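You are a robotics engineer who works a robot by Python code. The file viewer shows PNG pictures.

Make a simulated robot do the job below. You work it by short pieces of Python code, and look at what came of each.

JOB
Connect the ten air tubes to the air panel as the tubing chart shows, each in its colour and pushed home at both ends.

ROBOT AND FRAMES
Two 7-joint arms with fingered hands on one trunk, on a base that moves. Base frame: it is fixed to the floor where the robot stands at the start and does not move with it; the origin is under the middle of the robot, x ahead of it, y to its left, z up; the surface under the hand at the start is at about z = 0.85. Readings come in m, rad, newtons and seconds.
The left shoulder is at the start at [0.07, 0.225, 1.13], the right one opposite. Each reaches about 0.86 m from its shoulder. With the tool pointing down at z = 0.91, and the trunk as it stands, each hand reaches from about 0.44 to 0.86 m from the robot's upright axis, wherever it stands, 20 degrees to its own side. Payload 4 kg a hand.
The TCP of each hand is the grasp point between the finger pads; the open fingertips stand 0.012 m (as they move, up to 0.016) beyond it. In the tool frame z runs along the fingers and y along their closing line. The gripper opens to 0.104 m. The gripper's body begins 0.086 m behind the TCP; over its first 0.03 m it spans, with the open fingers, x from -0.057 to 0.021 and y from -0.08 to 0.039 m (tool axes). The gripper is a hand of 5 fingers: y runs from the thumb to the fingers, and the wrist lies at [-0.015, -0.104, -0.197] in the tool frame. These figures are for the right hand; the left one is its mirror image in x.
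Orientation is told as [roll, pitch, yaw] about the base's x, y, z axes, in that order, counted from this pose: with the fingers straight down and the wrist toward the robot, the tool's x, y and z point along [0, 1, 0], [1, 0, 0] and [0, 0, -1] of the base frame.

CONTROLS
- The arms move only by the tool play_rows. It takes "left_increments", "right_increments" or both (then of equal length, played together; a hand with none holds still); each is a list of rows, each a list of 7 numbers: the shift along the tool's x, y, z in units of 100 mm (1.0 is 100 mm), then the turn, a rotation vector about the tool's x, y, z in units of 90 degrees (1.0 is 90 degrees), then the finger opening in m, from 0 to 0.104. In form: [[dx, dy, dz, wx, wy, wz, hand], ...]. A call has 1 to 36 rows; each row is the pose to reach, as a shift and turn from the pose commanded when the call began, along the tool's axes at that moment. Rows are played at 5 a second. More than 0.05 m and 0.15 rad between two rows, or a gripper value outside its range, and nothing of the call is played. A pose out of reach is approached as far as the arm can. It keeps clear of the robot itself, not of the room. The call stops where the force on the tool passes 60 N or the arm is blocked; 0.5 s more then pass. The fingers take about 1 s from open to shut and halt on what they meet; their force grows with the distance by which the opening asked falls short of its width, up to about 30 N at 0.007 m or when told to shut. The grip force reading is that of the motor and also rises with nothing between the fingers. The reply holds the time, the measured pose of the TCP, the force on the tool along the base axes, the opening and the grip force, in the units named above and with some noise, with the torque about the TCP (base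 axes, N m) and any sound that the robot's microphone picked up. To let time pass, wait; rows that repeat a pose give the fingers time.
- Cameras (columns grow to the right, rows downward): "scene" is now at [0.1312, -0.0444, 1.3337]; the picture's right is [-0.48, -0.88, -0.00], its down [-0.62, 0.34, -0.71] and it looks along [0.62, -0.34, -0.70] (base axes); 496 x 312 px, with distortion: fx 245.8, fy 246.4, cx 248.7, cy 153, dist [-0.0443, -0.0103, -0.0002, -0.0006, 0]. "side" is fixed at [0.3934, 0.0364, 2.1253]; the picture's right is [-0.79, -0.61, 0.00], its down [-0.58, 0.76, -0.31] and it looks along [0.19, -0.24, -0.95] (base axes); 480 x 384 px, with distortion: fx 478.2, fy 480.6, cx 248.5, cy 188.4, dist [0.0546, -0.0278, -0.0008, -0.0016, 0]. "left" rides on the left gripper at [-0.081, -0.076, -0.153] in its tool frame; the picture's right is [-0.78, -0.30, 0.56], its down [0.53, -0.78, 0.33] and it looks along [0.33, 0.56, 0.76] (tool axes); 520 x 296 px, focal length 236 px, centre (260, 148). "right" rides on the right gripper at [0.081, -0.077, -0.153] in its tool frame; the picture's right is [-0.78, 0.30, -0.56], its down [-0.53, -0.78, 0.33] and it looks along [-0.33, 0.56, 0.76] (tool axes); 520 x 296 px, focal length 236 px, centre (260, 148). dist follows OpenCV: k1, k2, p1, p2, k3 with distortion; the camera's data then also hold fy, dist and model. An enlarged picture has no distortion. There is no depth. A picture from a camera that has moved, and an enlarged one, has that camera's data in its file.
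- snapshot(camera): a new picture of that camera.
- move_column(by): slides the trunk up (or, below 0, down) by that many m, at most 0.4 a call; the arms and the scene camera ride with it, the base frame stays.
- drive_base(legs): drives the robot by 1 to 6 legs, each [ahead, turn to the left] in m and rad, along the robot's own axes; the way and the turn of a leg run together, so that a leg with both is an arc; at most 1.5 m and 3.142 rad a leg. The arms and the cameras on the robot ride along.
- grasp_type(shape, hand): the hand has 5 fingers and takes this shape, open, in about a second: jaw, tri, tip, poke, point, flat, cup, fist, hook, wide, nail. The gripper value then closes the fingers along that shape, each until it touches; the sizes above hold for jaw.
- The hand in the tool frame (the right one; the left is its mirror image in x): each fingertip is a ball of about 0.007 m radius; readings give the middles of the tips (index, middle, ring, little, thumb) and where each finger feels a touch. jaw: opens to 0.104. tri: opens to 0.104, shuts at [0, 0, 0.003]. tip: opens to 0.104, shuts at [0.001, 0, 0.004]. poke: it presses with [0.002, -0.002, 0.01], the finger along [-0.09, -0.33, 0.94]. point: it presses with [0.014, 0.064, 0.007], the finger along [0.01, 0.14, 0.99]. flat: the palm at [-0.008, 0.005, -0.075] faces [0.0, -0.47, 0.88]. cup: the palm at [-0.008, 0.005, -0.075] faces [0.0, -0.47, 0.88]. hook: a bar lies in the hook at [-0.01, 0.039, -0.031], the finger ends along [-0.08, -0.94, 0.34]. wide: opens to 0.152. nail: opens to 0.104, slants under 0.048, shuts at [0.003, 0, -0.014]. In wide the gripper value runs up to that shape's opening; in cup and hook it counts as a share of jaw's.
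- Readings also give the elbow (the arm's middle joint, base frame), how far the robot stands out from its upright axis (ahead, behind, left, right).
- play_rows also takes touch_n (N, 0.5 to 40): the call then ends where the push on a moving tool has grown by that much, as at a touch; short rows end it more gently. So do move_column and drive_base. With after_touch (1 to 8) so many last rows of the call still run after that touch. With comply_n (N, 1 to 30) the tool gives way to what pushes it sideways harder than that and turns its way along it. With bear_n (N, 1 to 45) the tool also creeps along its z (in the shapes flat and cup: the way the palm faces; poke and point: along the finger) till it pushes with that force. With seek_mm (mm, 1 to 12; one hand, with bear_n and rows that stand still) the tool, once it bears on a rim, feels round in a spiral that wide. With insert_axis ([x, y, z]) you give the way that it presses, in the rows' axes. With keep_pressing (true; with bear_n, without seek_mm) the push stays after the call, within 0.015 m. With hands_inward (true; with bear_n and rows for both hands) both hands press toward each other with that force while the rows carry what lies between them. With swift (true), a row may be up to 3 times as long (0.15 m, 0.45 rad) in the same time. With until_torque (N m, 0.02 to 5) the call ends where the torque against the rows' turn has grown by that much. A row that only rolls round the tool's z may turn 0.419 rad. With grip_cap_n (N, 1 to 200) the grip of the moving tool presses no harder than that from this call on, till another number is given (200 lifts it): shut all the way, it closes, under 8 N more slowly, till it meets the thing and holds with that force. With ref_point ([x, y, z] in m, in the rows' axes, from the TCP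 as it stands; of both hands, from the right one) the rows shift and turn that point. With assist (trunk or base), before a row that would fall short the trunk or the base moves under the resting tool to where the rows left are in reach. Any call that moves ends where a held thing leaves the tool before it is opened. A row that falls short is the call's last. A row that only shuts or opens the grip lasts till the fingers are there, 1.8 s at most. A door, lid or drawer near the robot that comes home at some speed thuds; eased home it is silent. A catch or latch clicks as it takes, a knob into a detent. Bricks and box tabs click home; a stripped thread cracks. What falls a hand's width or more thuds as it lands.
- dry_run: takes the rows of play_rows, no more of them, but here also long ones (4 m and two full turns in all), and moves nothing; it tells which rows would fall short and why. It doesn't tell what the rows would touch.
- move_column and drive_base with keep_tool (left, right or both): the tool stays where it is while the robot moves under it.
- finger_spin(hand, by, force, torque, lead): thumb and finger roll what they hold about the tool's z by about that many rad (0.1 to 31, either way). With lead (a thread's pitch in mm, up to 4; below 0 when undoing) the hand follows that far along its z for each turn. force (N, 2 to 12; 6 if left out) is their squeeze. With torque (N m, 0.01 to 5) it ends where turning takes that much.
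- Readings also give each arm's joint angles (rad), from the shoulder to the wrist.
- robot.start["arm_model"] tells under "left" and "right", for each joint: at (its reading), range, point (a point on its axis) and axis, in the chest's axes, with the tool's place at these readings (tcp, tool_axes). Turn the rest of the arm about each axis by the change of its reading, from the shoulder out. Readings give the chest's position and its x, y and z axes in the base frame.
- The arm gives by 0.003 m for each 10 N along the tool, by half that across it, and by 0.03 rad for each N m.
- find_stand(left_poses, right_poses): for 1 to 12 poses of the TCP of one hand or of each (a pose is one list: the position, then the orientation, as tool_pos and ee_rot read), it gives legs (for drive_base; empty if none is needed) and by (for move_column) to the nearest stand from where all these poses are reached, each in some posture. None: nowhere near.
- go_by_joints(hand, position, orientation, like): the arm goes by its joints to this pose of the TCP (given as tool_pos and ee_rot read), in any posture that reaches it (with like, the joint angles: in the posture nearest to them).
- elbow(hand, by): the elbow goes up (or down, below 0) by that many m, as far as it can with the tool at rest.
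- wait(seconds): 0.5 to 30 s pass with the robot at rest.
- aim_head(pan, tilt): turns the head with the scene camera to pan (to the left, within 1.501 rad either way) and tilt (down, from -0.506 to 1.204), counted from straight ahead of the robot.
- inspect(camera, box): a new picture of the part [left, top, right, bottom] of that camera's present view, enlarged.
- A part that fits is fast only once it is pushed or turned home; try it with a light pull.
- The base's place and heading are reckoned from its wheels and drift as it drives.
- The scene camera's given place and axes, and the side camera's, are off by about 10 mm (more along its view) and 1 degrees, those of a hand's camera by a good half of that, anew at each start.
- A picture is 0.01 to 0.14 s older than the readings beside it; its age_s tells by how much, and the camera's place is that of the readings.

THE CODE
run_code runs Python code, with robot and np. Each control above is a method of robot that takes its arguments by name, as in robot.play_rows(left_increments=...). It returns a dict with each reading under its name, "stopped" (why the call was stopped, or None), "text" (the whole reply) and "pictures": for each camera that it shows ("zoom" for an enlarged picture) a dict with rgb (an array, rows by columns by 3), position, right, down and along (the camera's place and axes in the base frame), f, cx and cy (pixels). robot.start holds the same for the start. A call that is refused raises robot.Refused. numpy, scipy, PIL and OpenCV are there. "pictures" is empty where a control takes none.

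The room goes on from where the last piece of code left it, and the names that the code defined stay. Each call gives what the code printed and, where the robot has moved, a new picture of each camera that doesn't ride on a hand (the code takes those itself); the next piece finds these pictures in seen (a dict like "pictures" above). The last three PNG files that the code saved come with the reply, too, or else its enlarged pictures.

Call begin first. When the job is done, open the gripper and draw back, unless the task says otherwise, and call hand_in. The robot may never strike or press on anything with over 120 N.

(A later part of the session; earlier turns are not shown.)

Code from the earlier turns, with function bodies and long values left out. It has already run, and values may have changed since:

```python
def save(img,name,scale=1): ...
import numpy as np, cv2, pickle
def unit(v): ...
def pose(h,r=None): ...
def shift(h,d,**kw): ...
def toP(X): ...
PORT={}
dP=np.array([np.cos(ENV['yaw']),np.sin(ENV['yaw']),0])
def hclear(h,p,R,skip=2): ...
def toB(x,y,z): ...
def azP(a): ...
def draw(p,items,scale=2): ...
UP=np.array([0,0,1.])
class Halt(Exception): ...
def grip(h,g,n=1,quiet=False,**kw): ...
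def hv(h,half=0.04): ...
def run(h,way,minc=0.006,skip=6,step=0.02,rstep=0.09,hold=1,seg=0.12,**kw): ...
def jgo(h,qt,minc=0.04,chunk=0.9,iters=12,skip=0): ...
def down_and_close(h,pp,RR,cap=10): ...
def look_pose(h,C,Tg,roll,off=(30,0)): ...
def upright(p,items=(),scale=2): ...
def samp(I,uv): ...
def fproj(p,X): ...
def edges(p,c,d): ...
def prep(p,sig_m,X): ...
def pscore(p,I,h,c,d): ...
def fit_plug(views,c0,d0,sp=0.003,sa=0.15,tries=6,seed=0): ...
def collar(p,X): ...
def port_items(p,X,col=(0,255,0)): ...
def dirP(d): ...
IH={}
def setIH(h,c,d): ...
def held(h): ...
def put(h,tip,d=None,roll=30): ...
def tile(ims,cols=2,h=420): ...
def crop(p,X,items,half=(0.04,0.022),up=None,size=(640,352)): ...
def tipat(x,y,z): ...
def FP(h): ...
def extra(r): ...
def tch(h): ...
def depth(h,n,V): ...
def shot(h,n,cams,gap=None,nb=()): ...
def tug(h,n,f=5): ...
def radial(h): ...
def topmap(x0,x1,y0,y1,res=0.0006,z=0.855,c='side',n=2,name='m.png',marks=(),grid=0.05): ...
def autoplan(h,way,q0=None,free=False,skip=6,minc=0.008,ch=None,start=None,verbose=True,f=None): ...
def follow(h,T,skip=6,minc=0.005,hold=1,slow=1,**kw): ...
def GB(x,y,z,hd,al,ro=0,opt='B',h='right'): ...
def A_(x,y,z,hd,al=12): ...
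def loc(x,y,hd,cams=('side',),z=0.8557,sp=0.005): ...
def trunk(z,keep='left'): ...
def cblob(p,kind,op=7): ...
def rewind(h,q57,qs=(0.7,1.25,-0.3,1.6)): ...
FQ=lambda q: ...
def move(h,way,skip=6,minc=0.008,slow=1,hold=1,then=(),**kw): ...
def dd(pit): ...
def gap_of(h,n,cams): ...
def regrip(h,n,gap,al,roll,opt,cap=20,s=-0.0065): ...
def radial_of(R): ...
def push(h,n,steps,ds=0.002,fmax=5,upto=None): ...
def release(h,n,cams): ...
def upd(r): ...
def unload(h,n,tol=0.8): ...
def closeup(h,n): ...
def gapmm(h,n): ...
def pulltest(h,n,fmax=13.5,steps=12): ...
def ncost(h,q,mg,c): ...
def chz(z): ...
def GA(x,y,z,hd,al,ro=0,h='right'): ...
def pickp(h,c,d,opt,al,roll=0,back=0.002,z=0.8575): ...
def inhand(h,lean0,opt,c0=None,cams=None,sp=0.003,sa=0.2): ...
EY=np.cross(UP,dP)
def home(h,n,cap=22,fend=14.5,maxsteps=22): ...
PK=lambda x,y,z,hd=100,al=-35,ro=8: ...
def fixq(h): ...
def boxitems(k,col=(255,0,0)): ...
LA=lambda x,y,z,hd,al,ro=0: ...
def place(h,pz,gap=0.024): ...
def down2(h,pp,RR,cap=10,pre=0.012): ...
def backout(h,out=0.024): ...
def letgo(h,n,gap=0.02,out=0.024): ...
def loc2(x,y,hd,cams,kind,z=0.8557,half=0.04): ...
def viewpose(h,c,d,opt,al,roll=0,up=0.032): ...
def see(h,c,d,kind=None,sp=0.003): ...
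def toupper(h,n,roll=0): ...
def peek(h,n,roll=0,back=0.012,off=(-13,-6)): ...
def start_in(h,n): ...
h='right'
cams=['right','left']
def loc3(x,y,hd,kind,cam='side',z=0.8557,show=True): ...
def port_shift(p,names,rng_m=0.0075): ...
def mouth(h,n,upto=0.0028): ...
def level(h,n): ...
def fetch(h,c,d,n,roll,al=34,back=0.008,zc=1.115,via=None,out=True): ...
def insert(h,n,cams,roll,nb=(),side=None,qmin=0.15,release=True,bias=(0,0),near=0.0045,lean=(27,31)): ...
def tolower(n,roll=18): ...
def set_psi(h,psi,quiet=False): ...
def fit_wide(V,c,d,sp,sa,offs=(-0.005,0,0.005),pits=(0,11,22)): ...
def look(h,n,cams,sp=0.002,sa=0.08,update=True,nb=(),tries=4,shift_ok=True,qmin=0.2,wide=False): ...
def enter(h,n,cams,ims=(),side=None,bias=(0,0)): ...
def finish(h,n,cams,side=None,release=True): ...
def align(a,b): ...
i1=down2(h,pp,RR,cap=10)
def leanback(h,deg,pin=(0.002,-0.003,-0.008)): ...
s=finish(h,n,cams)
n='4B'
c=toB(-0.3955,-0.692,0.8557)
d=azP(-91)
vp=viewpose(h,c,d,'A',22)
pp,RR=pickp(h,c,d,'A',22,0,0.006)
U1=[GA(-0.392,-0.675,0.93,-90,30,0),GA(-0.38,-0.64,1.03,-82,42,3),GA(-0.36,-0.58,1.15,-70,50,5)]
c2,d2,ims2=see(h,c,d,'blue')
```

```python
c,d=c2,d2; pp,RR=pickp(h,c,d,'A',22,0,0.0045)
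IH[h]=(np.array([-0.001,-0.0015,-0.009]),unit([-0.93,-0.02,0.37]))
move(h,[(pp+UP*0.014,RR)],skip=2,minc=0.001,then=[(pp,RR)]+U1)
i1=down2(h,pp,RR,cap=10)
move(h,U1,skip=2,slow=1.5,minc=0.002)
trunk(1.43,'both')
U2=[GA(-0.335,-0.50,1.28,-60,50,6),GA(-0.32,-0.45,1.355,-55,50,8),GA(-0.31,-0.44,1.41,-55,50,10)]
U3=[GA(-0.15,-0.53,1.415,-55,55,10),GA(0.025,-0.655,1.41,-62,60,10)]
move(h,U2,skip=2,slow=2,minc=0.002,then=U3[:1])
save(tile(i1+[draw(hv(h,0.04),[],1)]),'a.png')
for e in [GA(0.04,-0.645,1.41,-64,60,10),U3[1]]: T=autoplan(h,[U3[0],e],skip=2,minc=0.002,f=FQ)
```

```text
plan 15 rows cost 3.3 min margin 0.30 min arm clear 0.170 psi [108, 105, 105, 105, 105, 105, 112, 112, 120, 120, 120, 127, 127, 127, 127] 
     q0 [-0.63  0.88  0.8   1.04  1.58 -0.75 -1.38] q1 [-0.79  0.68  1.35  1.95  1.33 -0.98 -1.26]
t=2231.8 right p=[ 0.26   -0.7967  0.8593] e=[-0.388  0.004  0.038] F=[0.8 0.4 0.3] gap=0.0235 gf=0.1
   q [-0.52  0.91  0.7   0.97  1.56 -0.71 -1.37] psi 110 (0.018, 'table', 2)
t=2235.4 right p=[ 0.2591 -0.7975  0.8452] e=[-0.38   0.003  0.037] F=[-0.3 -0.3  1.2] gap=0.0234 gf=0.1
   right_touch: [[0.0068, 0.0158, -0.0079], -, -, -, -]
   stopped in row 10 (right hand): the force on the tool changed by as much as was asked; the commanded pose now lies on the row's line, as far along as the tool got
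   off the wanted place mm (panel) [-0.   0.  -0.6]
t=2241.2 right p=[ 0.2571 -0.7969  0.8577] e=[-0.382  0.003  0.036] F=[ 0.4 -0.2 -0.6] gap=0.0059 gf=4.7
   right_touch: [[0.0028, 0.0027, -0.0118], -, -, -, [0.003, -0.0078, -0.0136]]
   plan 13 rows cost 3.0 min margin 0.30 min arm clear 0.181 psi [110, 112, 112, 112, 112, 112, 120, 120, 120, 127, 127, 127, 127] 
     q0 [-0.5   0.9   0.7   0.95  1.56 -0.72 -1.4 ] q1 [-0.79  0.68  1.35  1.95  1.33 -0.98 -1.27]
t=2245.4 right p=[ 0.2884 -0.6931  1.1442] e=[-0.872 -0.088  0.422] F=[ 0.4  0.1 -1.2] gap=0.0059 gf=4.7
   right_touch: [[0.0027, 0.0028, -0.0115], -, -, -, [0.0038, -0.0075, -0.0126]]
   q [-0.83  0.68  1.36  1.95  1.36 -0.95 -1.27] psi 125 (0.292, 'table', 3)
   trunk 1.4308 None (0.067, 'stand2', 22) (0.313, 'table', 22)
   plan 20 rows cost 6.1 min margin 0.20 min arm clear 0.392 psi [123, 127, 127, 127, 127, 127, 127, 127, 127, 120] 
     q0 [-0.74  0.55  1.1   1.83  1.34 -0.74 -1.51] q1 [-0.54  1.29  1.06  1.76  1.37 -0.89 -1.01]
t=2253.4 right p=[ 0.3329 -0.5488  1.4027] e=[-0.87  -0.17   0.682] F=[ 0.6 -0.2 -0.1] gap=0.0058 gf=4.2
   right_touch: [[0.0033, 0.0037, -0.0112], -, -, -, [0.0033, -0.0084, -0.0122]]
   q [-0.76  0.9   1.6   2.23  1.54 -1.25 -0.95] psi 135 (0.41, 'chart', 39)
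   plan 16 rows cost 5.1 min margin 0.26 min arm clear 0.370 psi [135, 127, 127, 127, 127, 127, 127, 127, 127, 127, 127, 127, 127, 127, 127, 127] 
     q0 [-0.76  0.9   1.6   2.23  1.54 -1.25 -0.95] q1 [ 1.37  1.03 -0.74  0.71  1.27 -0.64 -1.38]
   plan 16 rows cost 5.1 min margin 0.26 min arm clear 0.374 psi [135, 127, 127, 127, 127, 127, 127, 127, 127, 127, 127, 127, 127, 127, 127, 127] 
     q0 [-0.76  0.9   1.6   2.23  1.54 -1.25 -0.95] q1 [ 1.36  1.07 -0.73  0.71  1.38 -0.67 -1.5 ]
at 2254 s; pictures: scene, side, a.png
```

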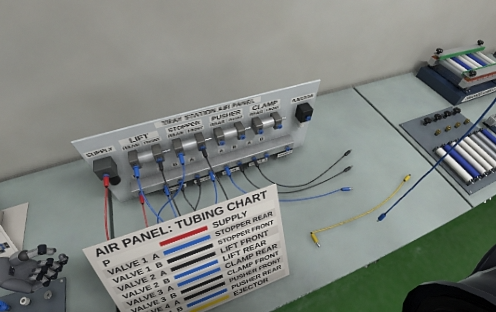

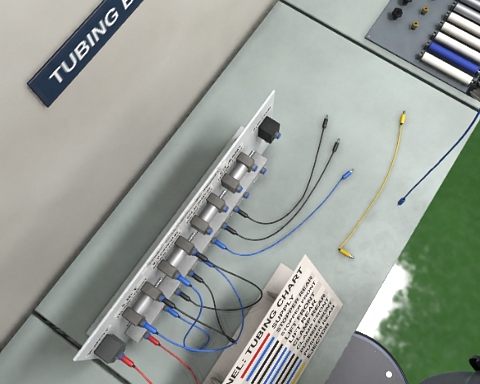

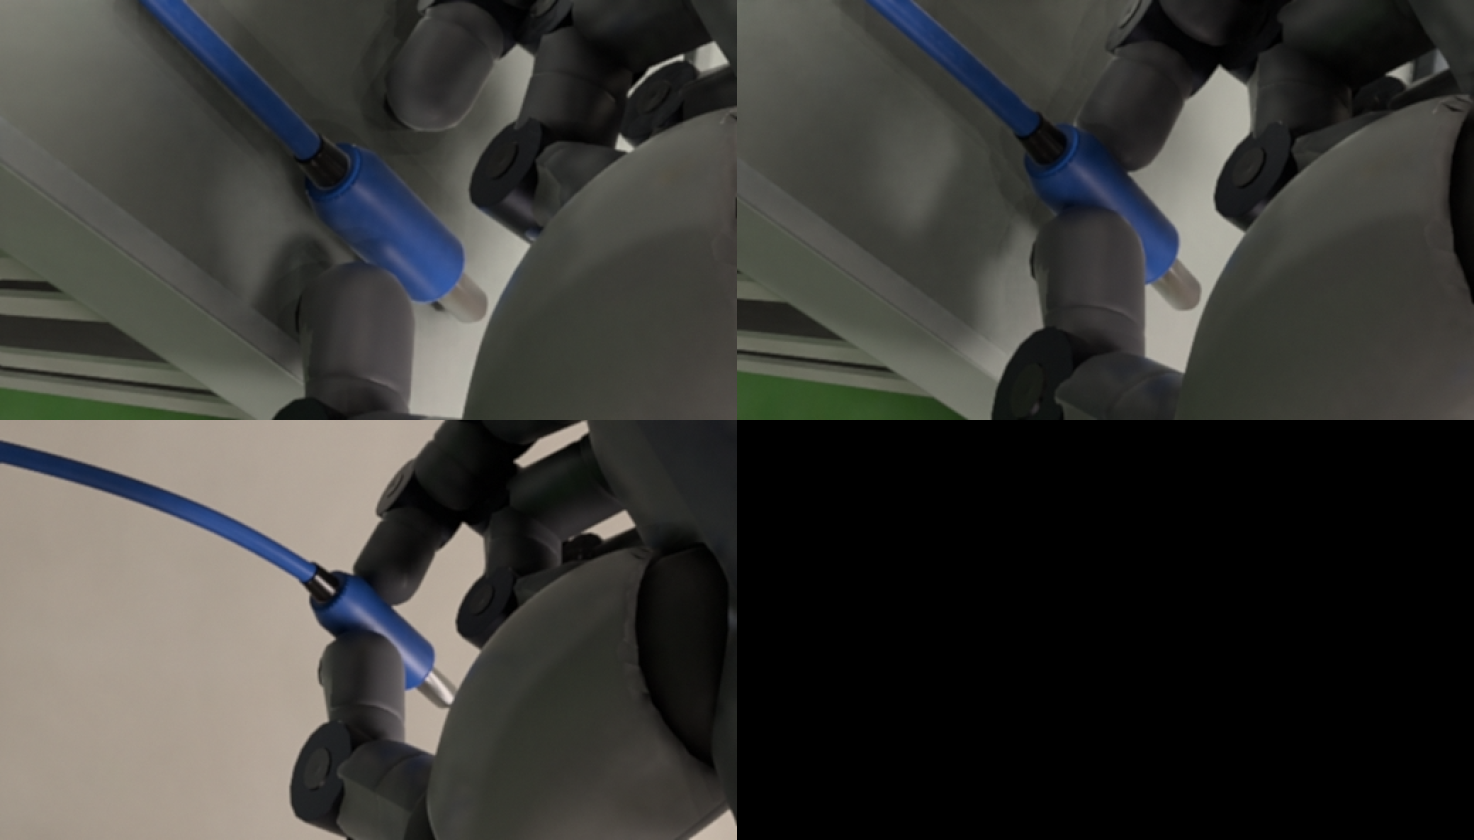

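```python
U3=[GA(-0.15,-0.53,1.415,-55,55,10),GA(0.045,-0.65,1.41,-64,60,10)]
W2=[GA(0.045,-0.64,1.39,-62,58,10),GA(0.042,-0.61,1.37,-57,54,10),GA(0.035,-0.555,1.34,-48,50,10),GA(0.02,-0.49,1.295,-36,48,10)]
W3=[GA(-0.025,-0.41,1.215,-22,44,10),GA(-0.072,-0.33,1.11,-5,34,10),GA(-0.072,-0.255,0.99,5,24,6)]
move(h,U3,skip=2,slow=2,minc=0.002,then=W2+W3)
robot.wait(seconds=3)
move(h,W2,skip=2,slow=2.5,minc=0.002,then=W3)
topmap(-0.43,0.15,-0.78,0.0,name='a.png'); save(draw(hv(h,0.04),[],1),'b.png')
```

```text
plan 40 rows cost 7.4 min margin 0.26 min arm clear 0.140 psi [135, 127, 127, 120, 97, 90, 90, 90, 90, 90] 
     q0 [-0.76  0.9   1.6   2.23  1.54 -1.25 -0.95] q1 [ 0.8   0.92 -1.18  1.05  2.25 -1.   -2.23]
t=2274.5 right p=[ 0.6998 -0.7362  1.4078] e=[-1.046 -0.18   0.521] F=[-0.1 -0.3 -0.1] gap=0.0047 gf=5.1
   right_touch: [[-0.0011, 0.0029, -0.0086], -, -, -, [-0.0008, -0.0081, -0.0069]]
   q [ 1.57  1.05 -1.15  0.62  1.56 -0.56 -1.44] psi 113 (0.218, 'wall', 4)
   plan 25 rows cost 2.2 min margin 0.44 min arm clear 0.140 psi [105, 90, 90, 90, 90, 90, 90, 90, 90, 90, 90, 90, 90] 
     q0 [ 1.64  1.06 -1.35  0.62  1.7  -0.51 -1.44] q1 [ 0.81  0.92 -1.18  1.06  2.25 -1.   -2.22]
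t=2283.5 right p=[ 0.6689 -0.5701  1.2877] e=[-0.842 -0.175  1.012] F=[ 0.4  0.1 -0.4] gap=0.0048 gf=4.9
   right_touch: [[-0.0011, 0.003, -0.0077], -, -, -, [-0.001, -0.0078, -0.0062]]
   q [ 1.3   1.27 -1.27  1.12  2.24 -0.63 -1.81] psi 94 (0.167, 'plate', 2)
at 2283 s; pictures: scene, side, a.png, b.png
```

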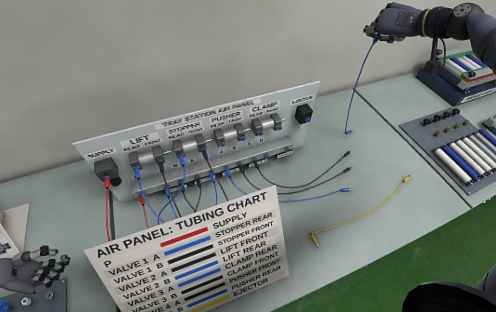

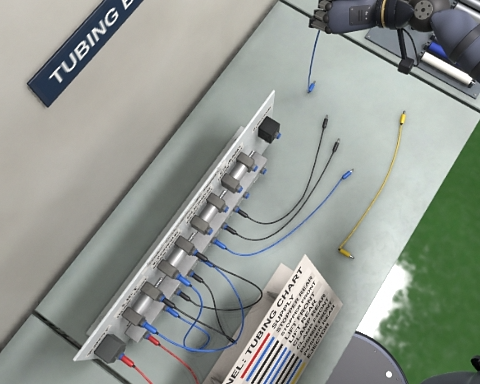

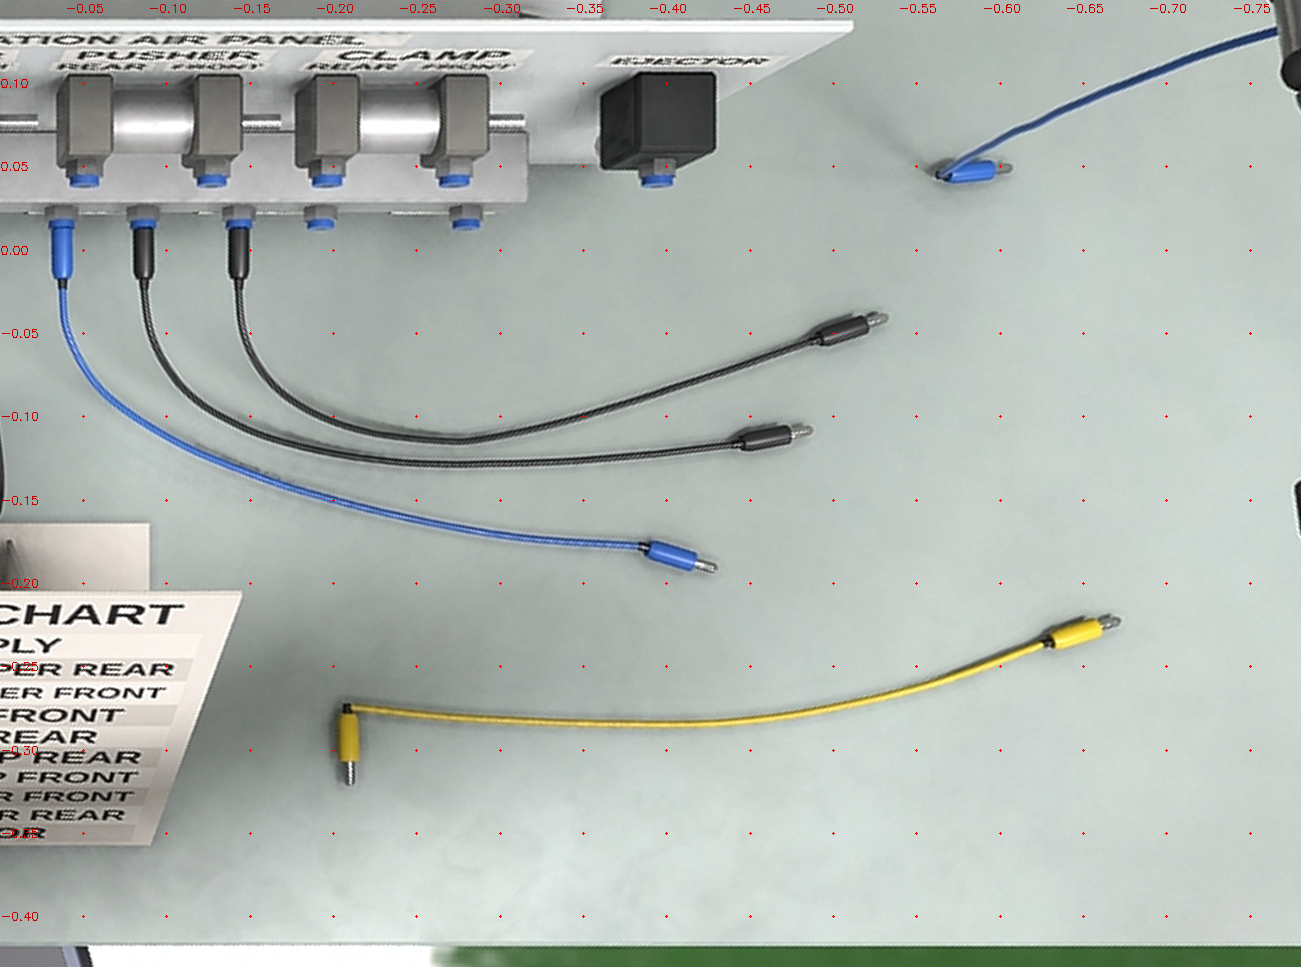

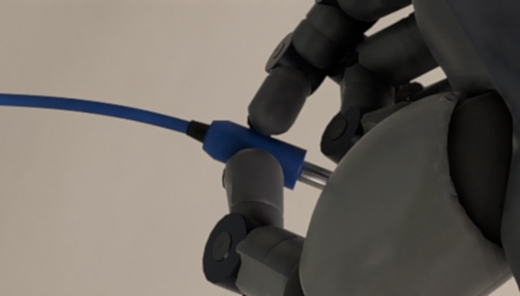

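```python
W3=[GA(-0.025,-0.40,1.215,-22,44,10),GA(-0.072,-0.31,1.11,-5,34,10),GA(-0.072,-0.225,0.99,5,24,6)]
move(h,W3,skip=2,slow=2,minc=0.002)
trunk(1.30,'both')
move(h,[GA(-0.062,-0.222,0.91,6,14,0),GA(-0.061,-0.222,0.875,6,9,0)],skip=2,slow=2,minc=0.002,then=[GA(-0.059,-0.222,0.862,6,9,0)])
i0=draw(hv(h,0.03),[],1)
place(h,GA(-0.059,-0.222,0.853,6,9,0))
i1=draw(hv(h,0.05),[],1)
c,d,ims=loc2(-0.052,-0.215,40,(h,),'blue')
save(tile([i0,i1]+ims),'b.png')
topmap(-0.43,0.15,-0.78,0.0,name='a.png')
```

```text
plan 17 rows cost 1.2 min margin 0.30 min arm clear 0.133 psi [94, 90, 90, 90, 90, 90, 90, 90, 90, 90, 90, 90, 90, 90, 90, 90, 90] 
     q0 [ 1.3   1.27 -1.27  1.12  2.24 -0.63 -1.81] q1 [ 0.8   0.9  -1.21  1.12  2.23 -0.93 -2.18]
t=2290.9 right p=[ 0.5563 -0.3046  0.979 ] e=[-0.415 -0.105  1.722] F=[ 0.6 -0.7  0. ] gap=0.0049 gf=4.5
   right_touch: [[-0.0013, 0.0024, -0.008], -, -, -, [-0.0011, -0.0088, -0.0072]]
   q [ 0.93  0.92 -1.44  1.12  2.41 -0.86 -2.25] psi 81 (0.036, 'uports', 14)
   trunk 1.2994 None (0.067, 'stand2', 22) (0.036, 'uports', 14)
   plan 7 rows cost 0.8 min margin 0.30 min arm clear 0.042 psi [84, 82, 82, 82, 82, 82, 82] 
     q0 [ 1.18  1.12 -1.47  1.44  2.3  -0.93 -1.92] q1 [ 1.08  0.78 -1.53  0.96  2.2  -1.08 -1.95]
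t=2295.7 right p=[ 0.564  -0.3017  0.8604] e=[-0.162 -0.003  1.747] F=[0.  0.5 0.2] gap=0.0049 gf=4.2
   right_touch: [[0.0002, 0.0032, -0.0083], -, -, -, [0.0, -0.0074, -0.0064]]
   q [ 1.11  0.8  -1.56  1.    2.22 -1.08 -1.94] psi 82 (0.014, 'lports', 15)
t=2297.4 right p=[ 0.5663 -0.3009  0.8511] e=[-0.162 -0.003  1.745] F=[ 0.  -0.3  0.3] gap=0.0049 gf=5.6
   right_touch: [[0.0028, 0.0023, -0.0087], -, -, -, [0.0013, -0.0074, -0.0076]]
   stopped in row 6 (right hand): the force on the tool changed by as much as was asked; the commanded pose now lies on the row's line, as far along as the tool got
   grip point [-0.0569 -0.2212  0.8643]
   blob [-0.0471 -0.2059  0.8557]
   plug at [-0.0487 -0.2072  0.8557] heading 29.6 score 0.51
at 2300 s; pictures: scene, side, b.png, a.png
```

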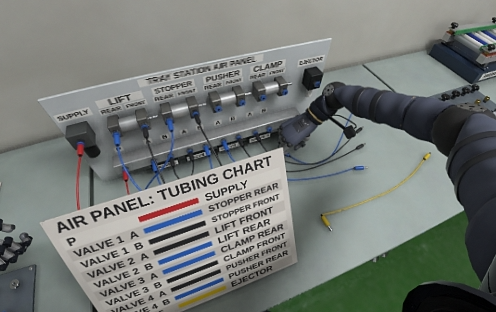

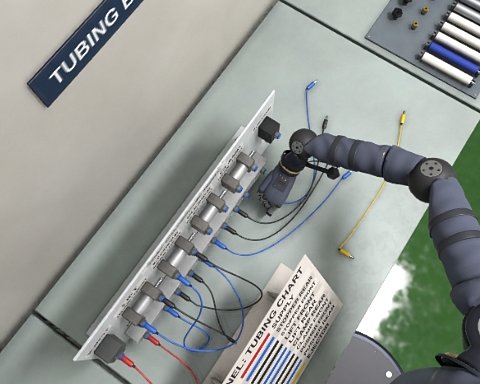

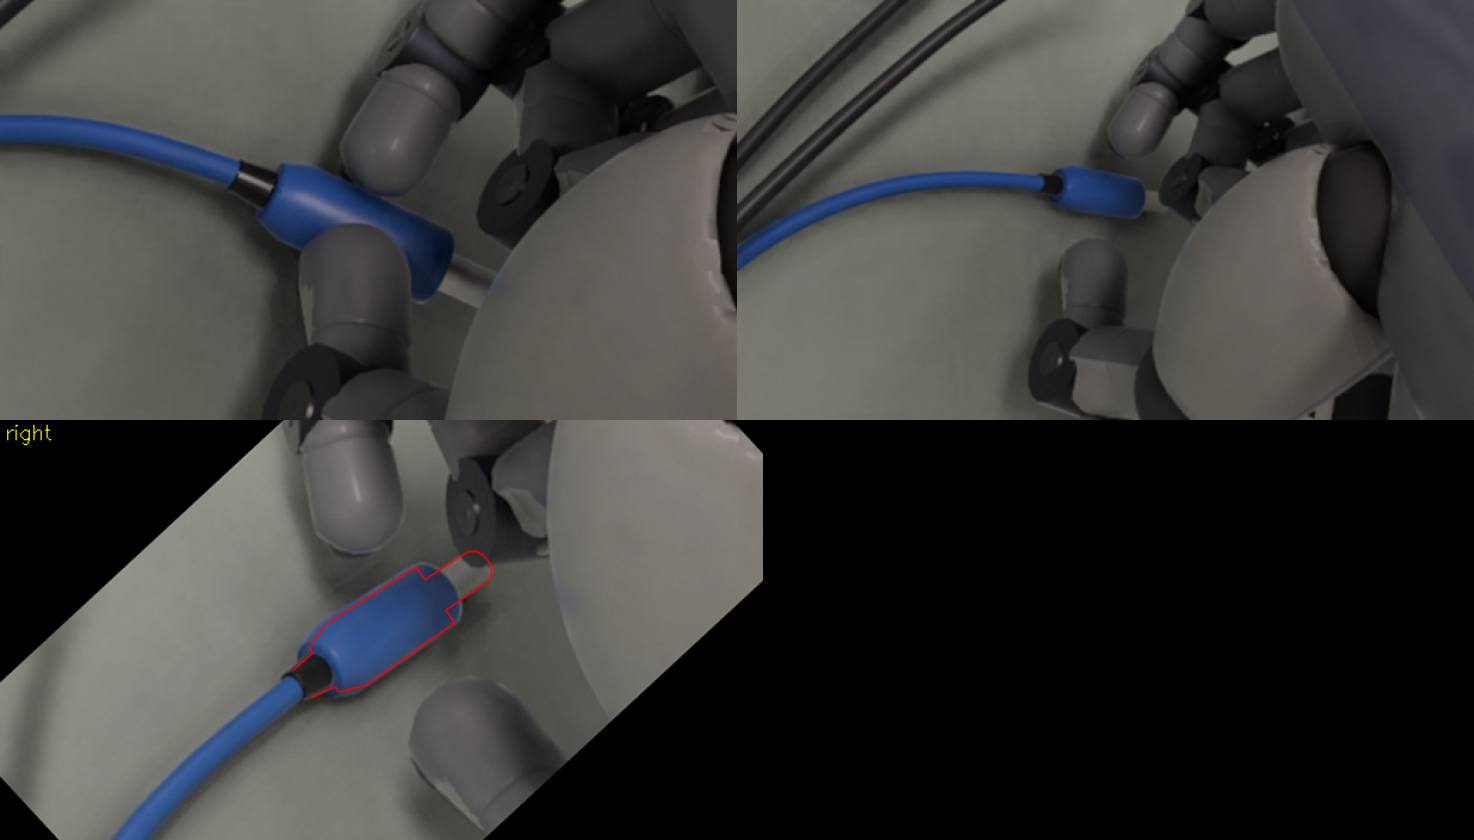

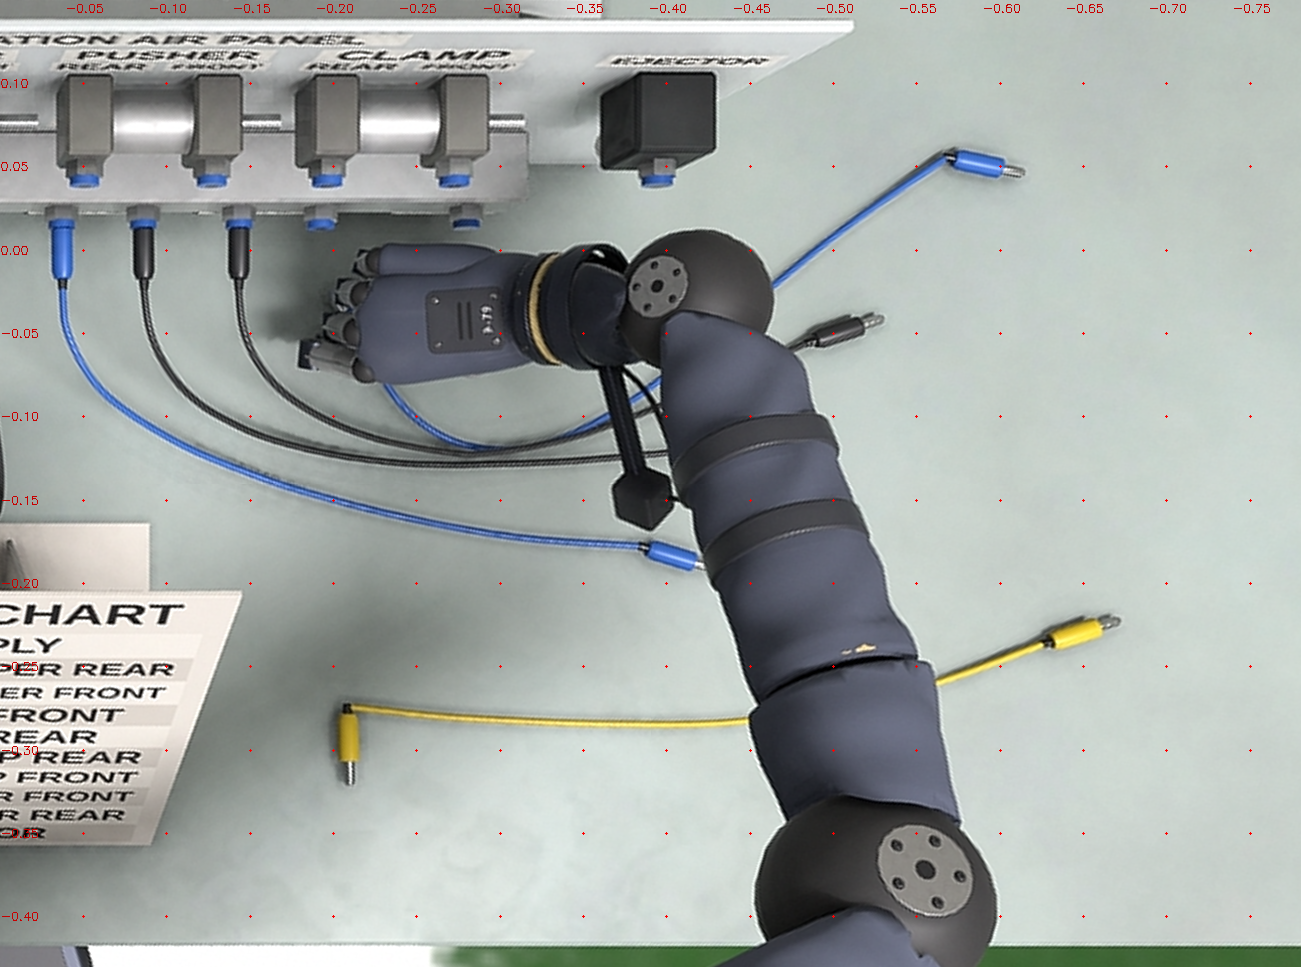

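```python
d1=azP(26); y=unit(pose(h)[1][:,1]*[1,1,0]); cg=c-y*0.001-d*0.0075+d1*0.0075
pp,RR=pickp(h,cg,d1,'A',35,0,0.0075); print(hclear(h,pp,RR,2))
IH[h]=(np.array([-0.001,-0.0028,-0.009]),unit([-0.87,-0.04,0.49]))
W=[GA(-0.055,-0.195,0.89,15,34,6)]+tolower(n)
move(h,[(pp+UP*0.016,RR)],skip=2,minc=0.001,then=[(pp,RR)]+W)
i1=down2(h,pp,RR,cap=10)
move(h,W,skip=2,slow=1.2,minc=0.002,then=[put(h,PORT[n]+dP*0.016,dP,18)])
ims,tip,V=look(h,n,cams,wide=True,qmin=0.15)
save(tile(i1+ims),'a.png')
```

```text
(0.002, 'table', 2)
   plan 15 rows cost 1.1 min margin 0.30 min arm clear 0.043 psi [82, 82, 82, 82, 82, 82, 82, 82, 82, 82, 90, 90, 90, 90, 90] 
     q0 [ 1.11  0.81 -1.55  1.01  2.19 -1.08 -1.92] q1 [ 0.88  0.97 -1.26  1.3   2.49 -0.81 -2.18]
t=2302.0 right p=[ 0.5719 -0.2854  0.8624] e=[-0.614 -0.002  2.095] F=[ 0.4 -0.2 -0.4] gap=0.024 gf=0.0
   q [ 0.92  0.86 -1.32  1.05  2.3  -1.07 -2.58] psi 88 (0.018, 'table', 2)
t=2305.8 right p=[ 0.573  -0.2867  0.8474] e=[-0.606 -0.002  2.091] F=[ 0.1 -0.2  1.3] gap=0.0243 gf=0.0
   right_touch: [[0.006, 0.0146, -0.0064], -, -, -, -]
   stopped in row 9 (right hand): the force on the tool changed by as much as was asked; the commanded pose now lies on the row's line, as far along as the tool got
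   off the wanted place mm (panel) [ 2.2  0.4 -0.6]
t=2311.5 right p=[ 0.572  -0.2876  0.8583] e=[-0.606 -0.002  2.091] F=[-0.3  0.7 -0.5] gap=0.0 gf=4.3
   right_touch: [-, -, -, -, [-0.0006, -0.0049, -0.0073]]
   plan 9 rows cost 0.7 min margin 0.30 min arm clear 0.073 psi [87, 90, 90, 90, 90, 90, 90, 90, 90] 
     q0 [ 0.93  0.85 -1.35  1.02  2.31 -1.06 -2.59] q1 [ 0.95  0.89 -1.31  1.17  2.53 -0.85 -2.21]
t=2313.6 right p=[ 0.5757 -0.2499  0.9233] e=[-0.533 -0.317  1.686] F=[-3.3  0.4 -1. ] gap=0.0 gf=5.5
   right_touch: [[0.0002, 0.002, -0.0086], -, -, -, [-0.0006, -0.0046, -0.0069]]
   q [ 0.85  0.97 -1.23  1.31  2.48 -0.81 -2.18] psi 91 (0.017, 'plug4A', 2)
    right shift [-0.5 -2. ] q 0.19  left shift [ 1.1 -2.8] q 0.33 
   tip-port mm [-13.7  -0.    3.1] yaw,pitch [-1.   7.7] score [0.41, 0.41]
   in hand [-0.0002 -0.0014 -0.0085] [-0.9264 -0.0194  0.3759] lean 22.1
at 2314 s; pictures: scene, side, a.png
```

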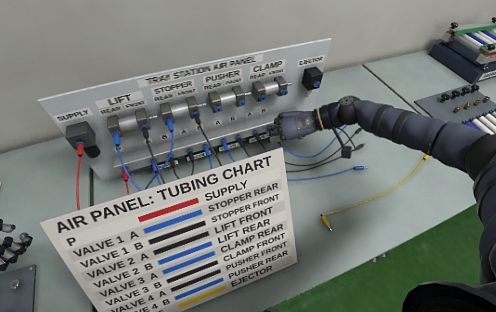

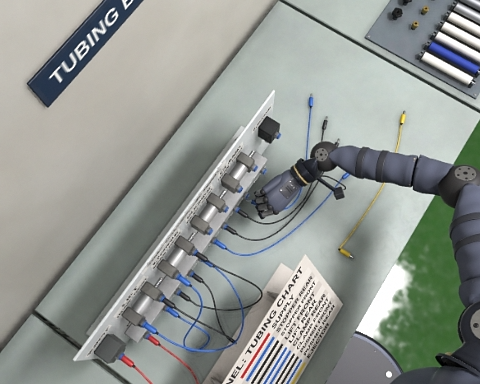

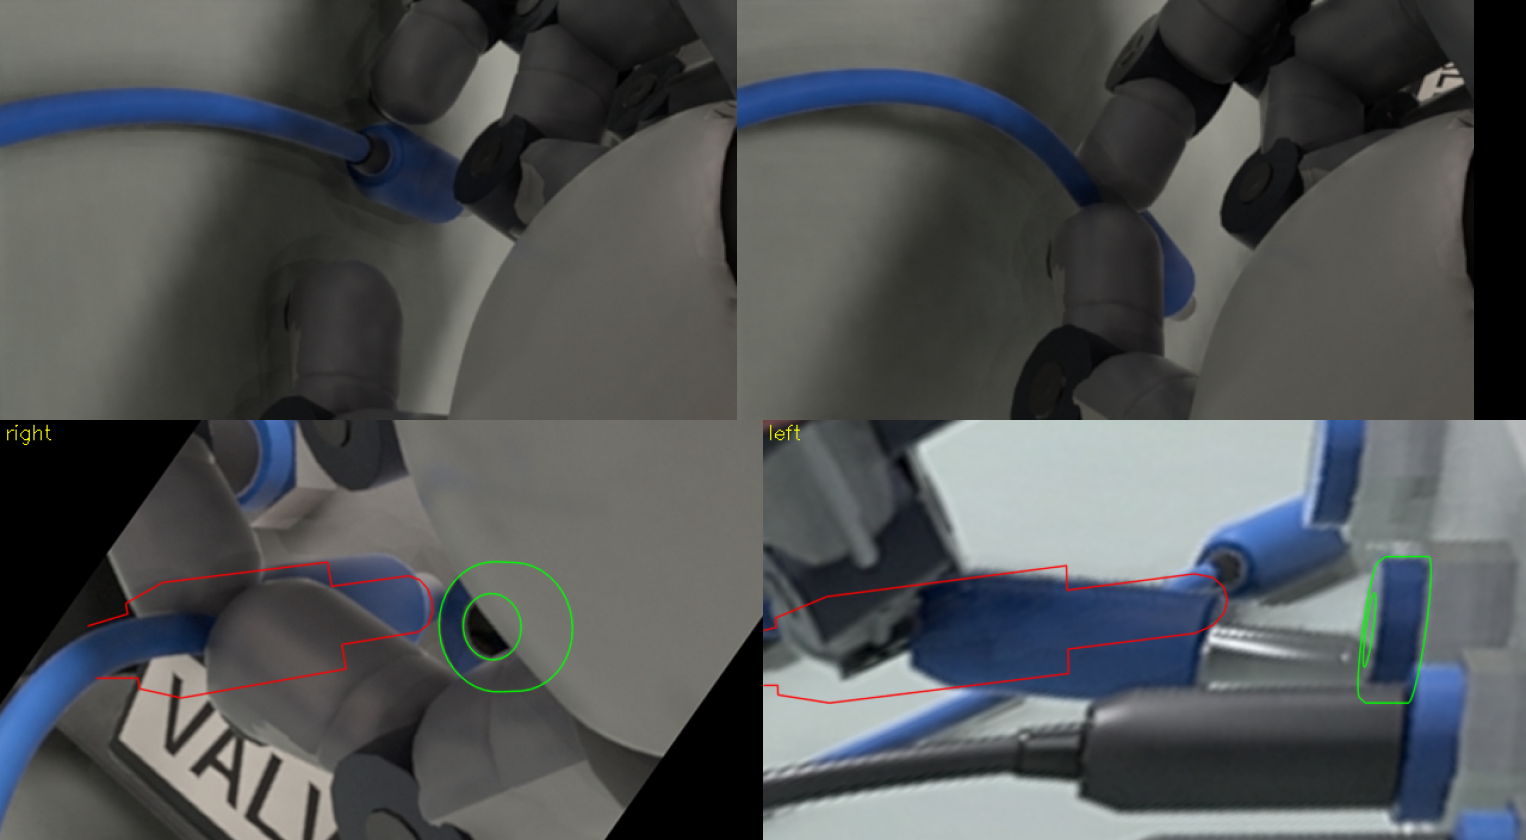

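```python
shift(h,-dP*0.006,step=0.003,hold=3)
p,R=pose(h); d0=unit(dd(-7)+EY*0.05); c0=PORT[n]-dP*0.006-UP*0.002+EY*0.002-d0*0.029; setIH(h,c0,d0)
ims,tip,V=look(h,n,cams,wide=True,qmin=0.15)
save(tile(ims),'a.png')
```

```text
t=2314.8 right p=[ 0.5705 -0.2504  0.924 ] e=[-0.533 -0.315  1.683] F=[0.2 0.4 0. ] gap=0.0 gf=4.6
   right_touch: [-, -, -, -, [-0.0012, -0.0053, -0.0066]]
   in hand [-0.0122 -0.0013 -0.0033] [-0.795  -0.0316  0.6057] lean 37.3
    right shift [-0.2 -3.6] q 0.15  left shift [ 1.5 -0.5] q 0.34 
   tip-port mm [-0.7  3.6 -2.9] yaw,pitch [ 1.8 -3.1] score [0.449, 0.448]
   in hand [-0.015  -0.0003  0.0022] [-0.8354 -0.0287  0.5489] lean 33.3
at 2315 s; pictures: scene, side, a.png
```

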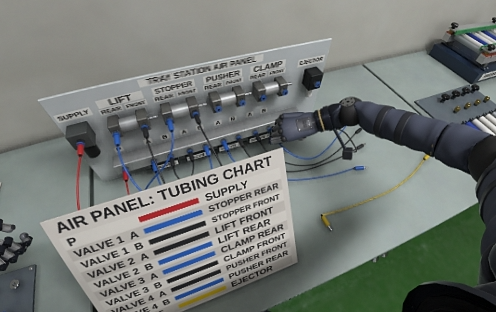

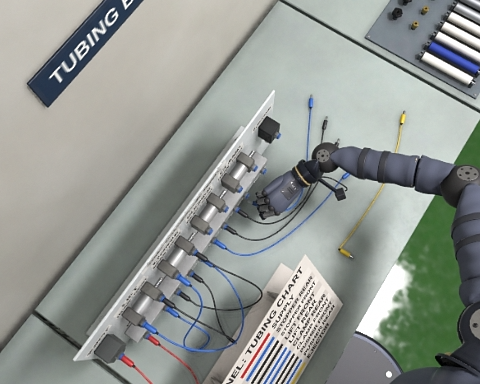

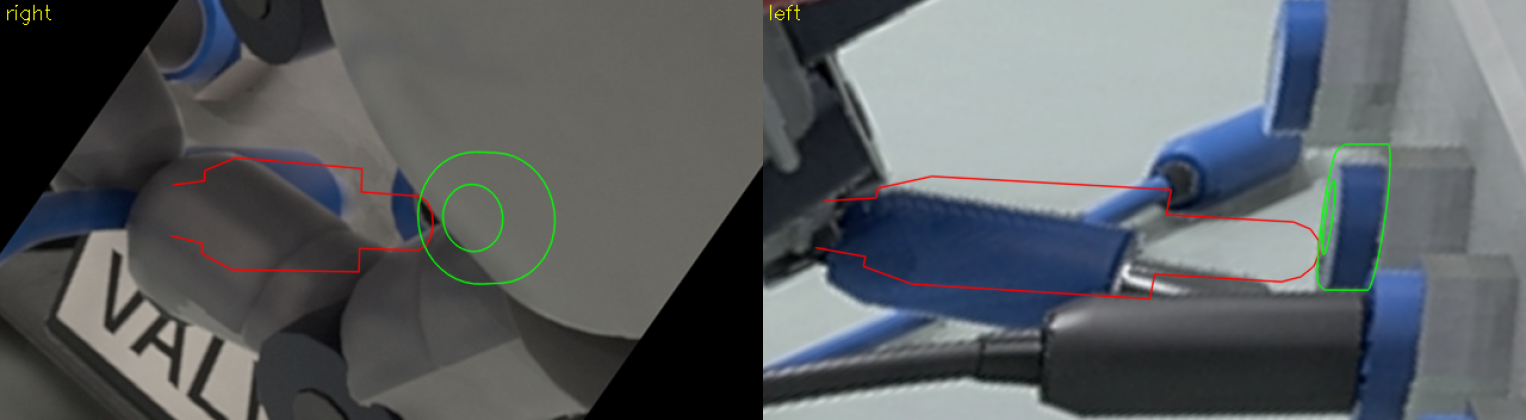

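```python
IH[h]=(np.array([-0.001,-0.0028,-0.009]),unit([-0.87,-0.04,0.49]))
move(h,[GA(-0.058,-0.185,0.925,5,32,10),GA(-0.066,-0.205,0.895,18,34,2),GA(-0.066,-0.207,0.872,22,34,0)],skip=2,slow=1.5,minc=0.001)
place(h,GA(-0.066,-0.207,0.852,22,34,0))
robot.wait(seconds=3)
c,d,ims=loc2(-0.046,-0.197,30,(h,),'blue')
robot.wait(seconds=2)
c2,d2,ims2=loc2(-0.046,-0.197,30,(h,),'blue')
save(tile(ims+ims2),'b.png')
topmap(-0.43,0.15,-0.78,0.0,name='a.png')
```

```text
plan 7 rows cost 0.5 min margin 0.30 min arm clear 0.092 psi [90, 90, 82, 82, 82, 82, 82] 
     q0 [ 0.84  0.98 -1.22  1.33  2.48 -0.8  -2.18] q1 [ 0.97  0.92 -1.45  1.17  2.36 -0.93 -2.52]
t=2316.8 right p=[ 0.5602 -0.2826  0.8625] e=[-0.59  -0.003  2.025] F=[-0.5  1.1 -0.9] gap=0.0 gf=4.5
   right_touch: [-, -, -, -, [-0.0015, -0.005, -0.0072]]
   q [ 0.89  0.91 -1.31  1.16  2.26 -0.97 -2.47] psi 88 (0.016, 'table', 2)
t=2318.7 right p=[ 0.5614 -0.2835  0.848 ] e=[-0.597  0.003  2.025] F=[0.  0.2 0.5] gap=0.0 gf=5.9
   right_touch: [[0.0078, -0.0004, -0.0066], -, -, -, [-0.0008, -0.0055, -0.0071]]
   stopped in row 7 (right hand): the force on the tool changed by as much as was asked; the commanded pose now lies on the row's line, as far along as the tool got
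   grip point [-0.0645 -0.2068  0.8576]
   blob [-0.0454 -0.1848  0.8557]
   plug at [-0.0499 -0.1879  0.8557] heading 23.3 score 0.41
   blob [-0.0454 -0.1849  0.8557]
   plug at [-0.0498 -0.1879  0.8557] heading 23.3 score 0.41
at 2327 s; pictures: scene, side, b.png, a.png
```

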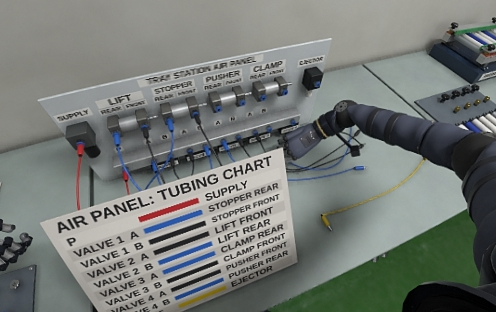

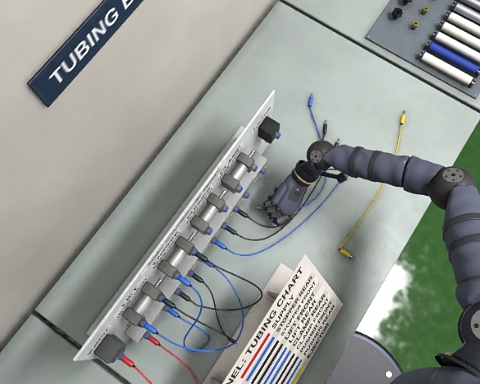

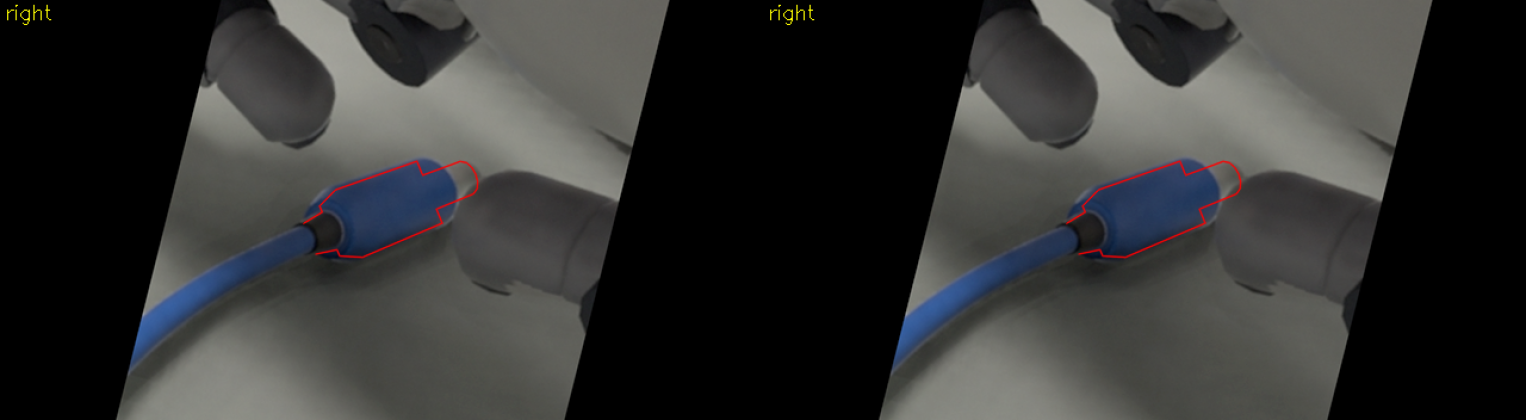

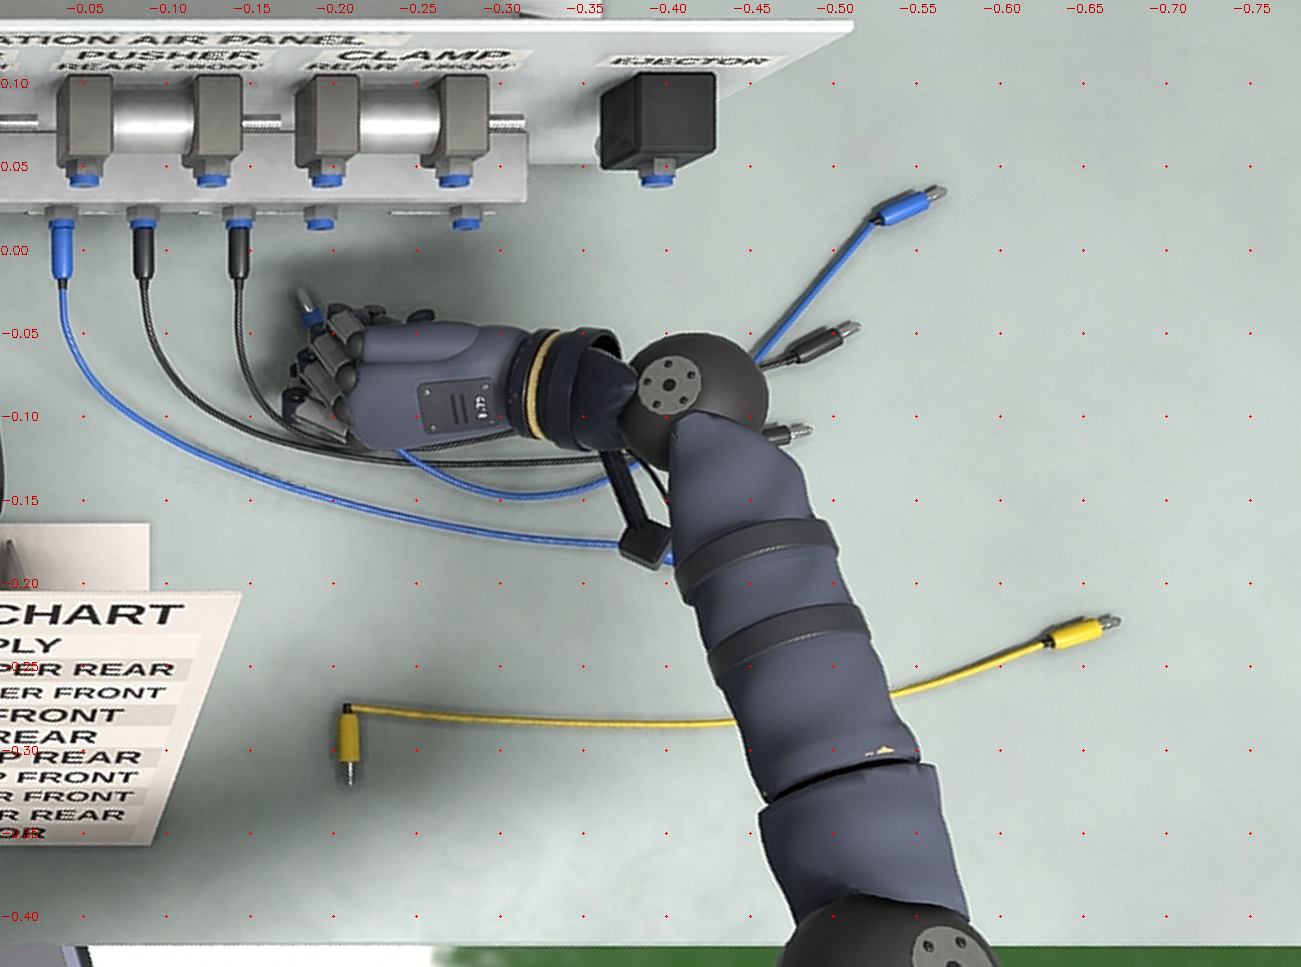

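```python
c,d=c2,d2; y=unit(pose(h)[1][:,1]*[1,1,0]); cg=c-y*0.001
pp,RR=pickp(h,cg,d,'A',35,0,0.007); print(hclear(h,pp,RR,2))
W=[GA(-0.055,-0.19,0.89,12,34,6)]+tolower(n)
move(h,[(pp+UP*0.016,RR)],skip=2,minc=0.001,then=[(pp,RR)]+W)
i1=down2(h,pp,RR,cap=10)
r=grip(h,0.0,n=1,quiet=True); print(r['right_finger_gap'])
if r['right_finger_gap']<0.0035: save(tile(i1),'a.png'); raise Halt('not on the sleeve')
move(h,W,skip=2,slow=1.2,minc=0.002,then=[put(h,PORT[n]+dP*0.016,dP,18)])
ims,tip,V=look(h,n,cams,wide=True,qmin=0.15)
save(tile(i1+ims),'a.png')
```

```text
(0.002, 'table', 2)
   plan 11 rows cost 0.7 min margin 0.30 min arm clear 0.081 psi [88, 90, 90, 90, 90, 90, 90, 90, 90, 90, 90] 
     q0 [ 0.88  0.91 -1.29  1.17  2.24 -0.97 -2.46] q1 [ 0.87  0.97 -1.25  1.3   2.49 -0.81 -2.18]
t=2327.4 right p=[ 0.5674 -0.267   0.8631] e=[-0.61   0.001  2.042] F=[-0.5 -0.2 -0.5] gap=0.0248 gf=0.1
   q [ 0.88  0.87 -1.29  1.16  2.23 -0.97 -2.46] psi 90 (0.017, 'table', 2)
t=2331.1 right p=[ 0.5678 -0.267   0.8478] e=[-0.612 -0.001  2.048] F=[-0.1 -0.1  0.3] gap=0.0239 gf=0.1
   right_touch: [[0.0054, 0.014, -0.0062], -, -, -, -]
   stopped in row 9 (right hand): the force on the tool changed by as much as was asked; the commanded pose now lies on the row's line, as far along as the tool got
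   off the wanted place mm (panel) [-1.1  0.6 -0.2]
t=2336.8 right p=[ 0.5689 -0.2668  0.8592] e=[-0.612 -0.001  2.048] F=[-0.3 -0.1  0.2] gap=0.0057 gf=4.2
   right_touch: [[0.0021, 0.0039, -0.0093], -, -, -, [0.0029, -0.0078, -0.0123]]
0.0057
   plan 10 rows cost 0.7 min margin 0.30 min arm clear 0.073 psi [91, 90, 90, 90, 90, 90, 90, 90, 90, 90] 
     q0 [ 0.87  0.86 -1.26  1.13  2.22 -0.99 -2.48] q1 [ 0.95  0.9  -1.31  1.17  2.53 -0.86 -2.21]
t=2339.2 right p=[ 0.5766 -0.2489  0.9238] e=[-0.524 -0.312  1.679] F=[-0.4 -0.4  0.5] gap=0.0057 gf=4.8
   right_touch: [[0.0024, 0.0045, -0.0109], -, -, -, [0.0034, -0.0081, -0.0123]]
   q [ 0.82  0.96 -1.17  1.3   2.42 -0.83 -2.14] psi 93 (0.017, 'plug4A', 2)
    right shift [-0.3 -1.3] q 0.32  left shift [ 0.3 -1.8] q 0.32 
   tip-port mm [-6.7 -0.3 -0.8] yaw,pitch [-2.1  0.7] score [0.57, 0.57]
   in hand [-0.0049 -0.0026 -0.0051] [-0.8805 -0.0696  0.4688] lean 28.0
at 2339 s; pictures: scene, side, a.png
```

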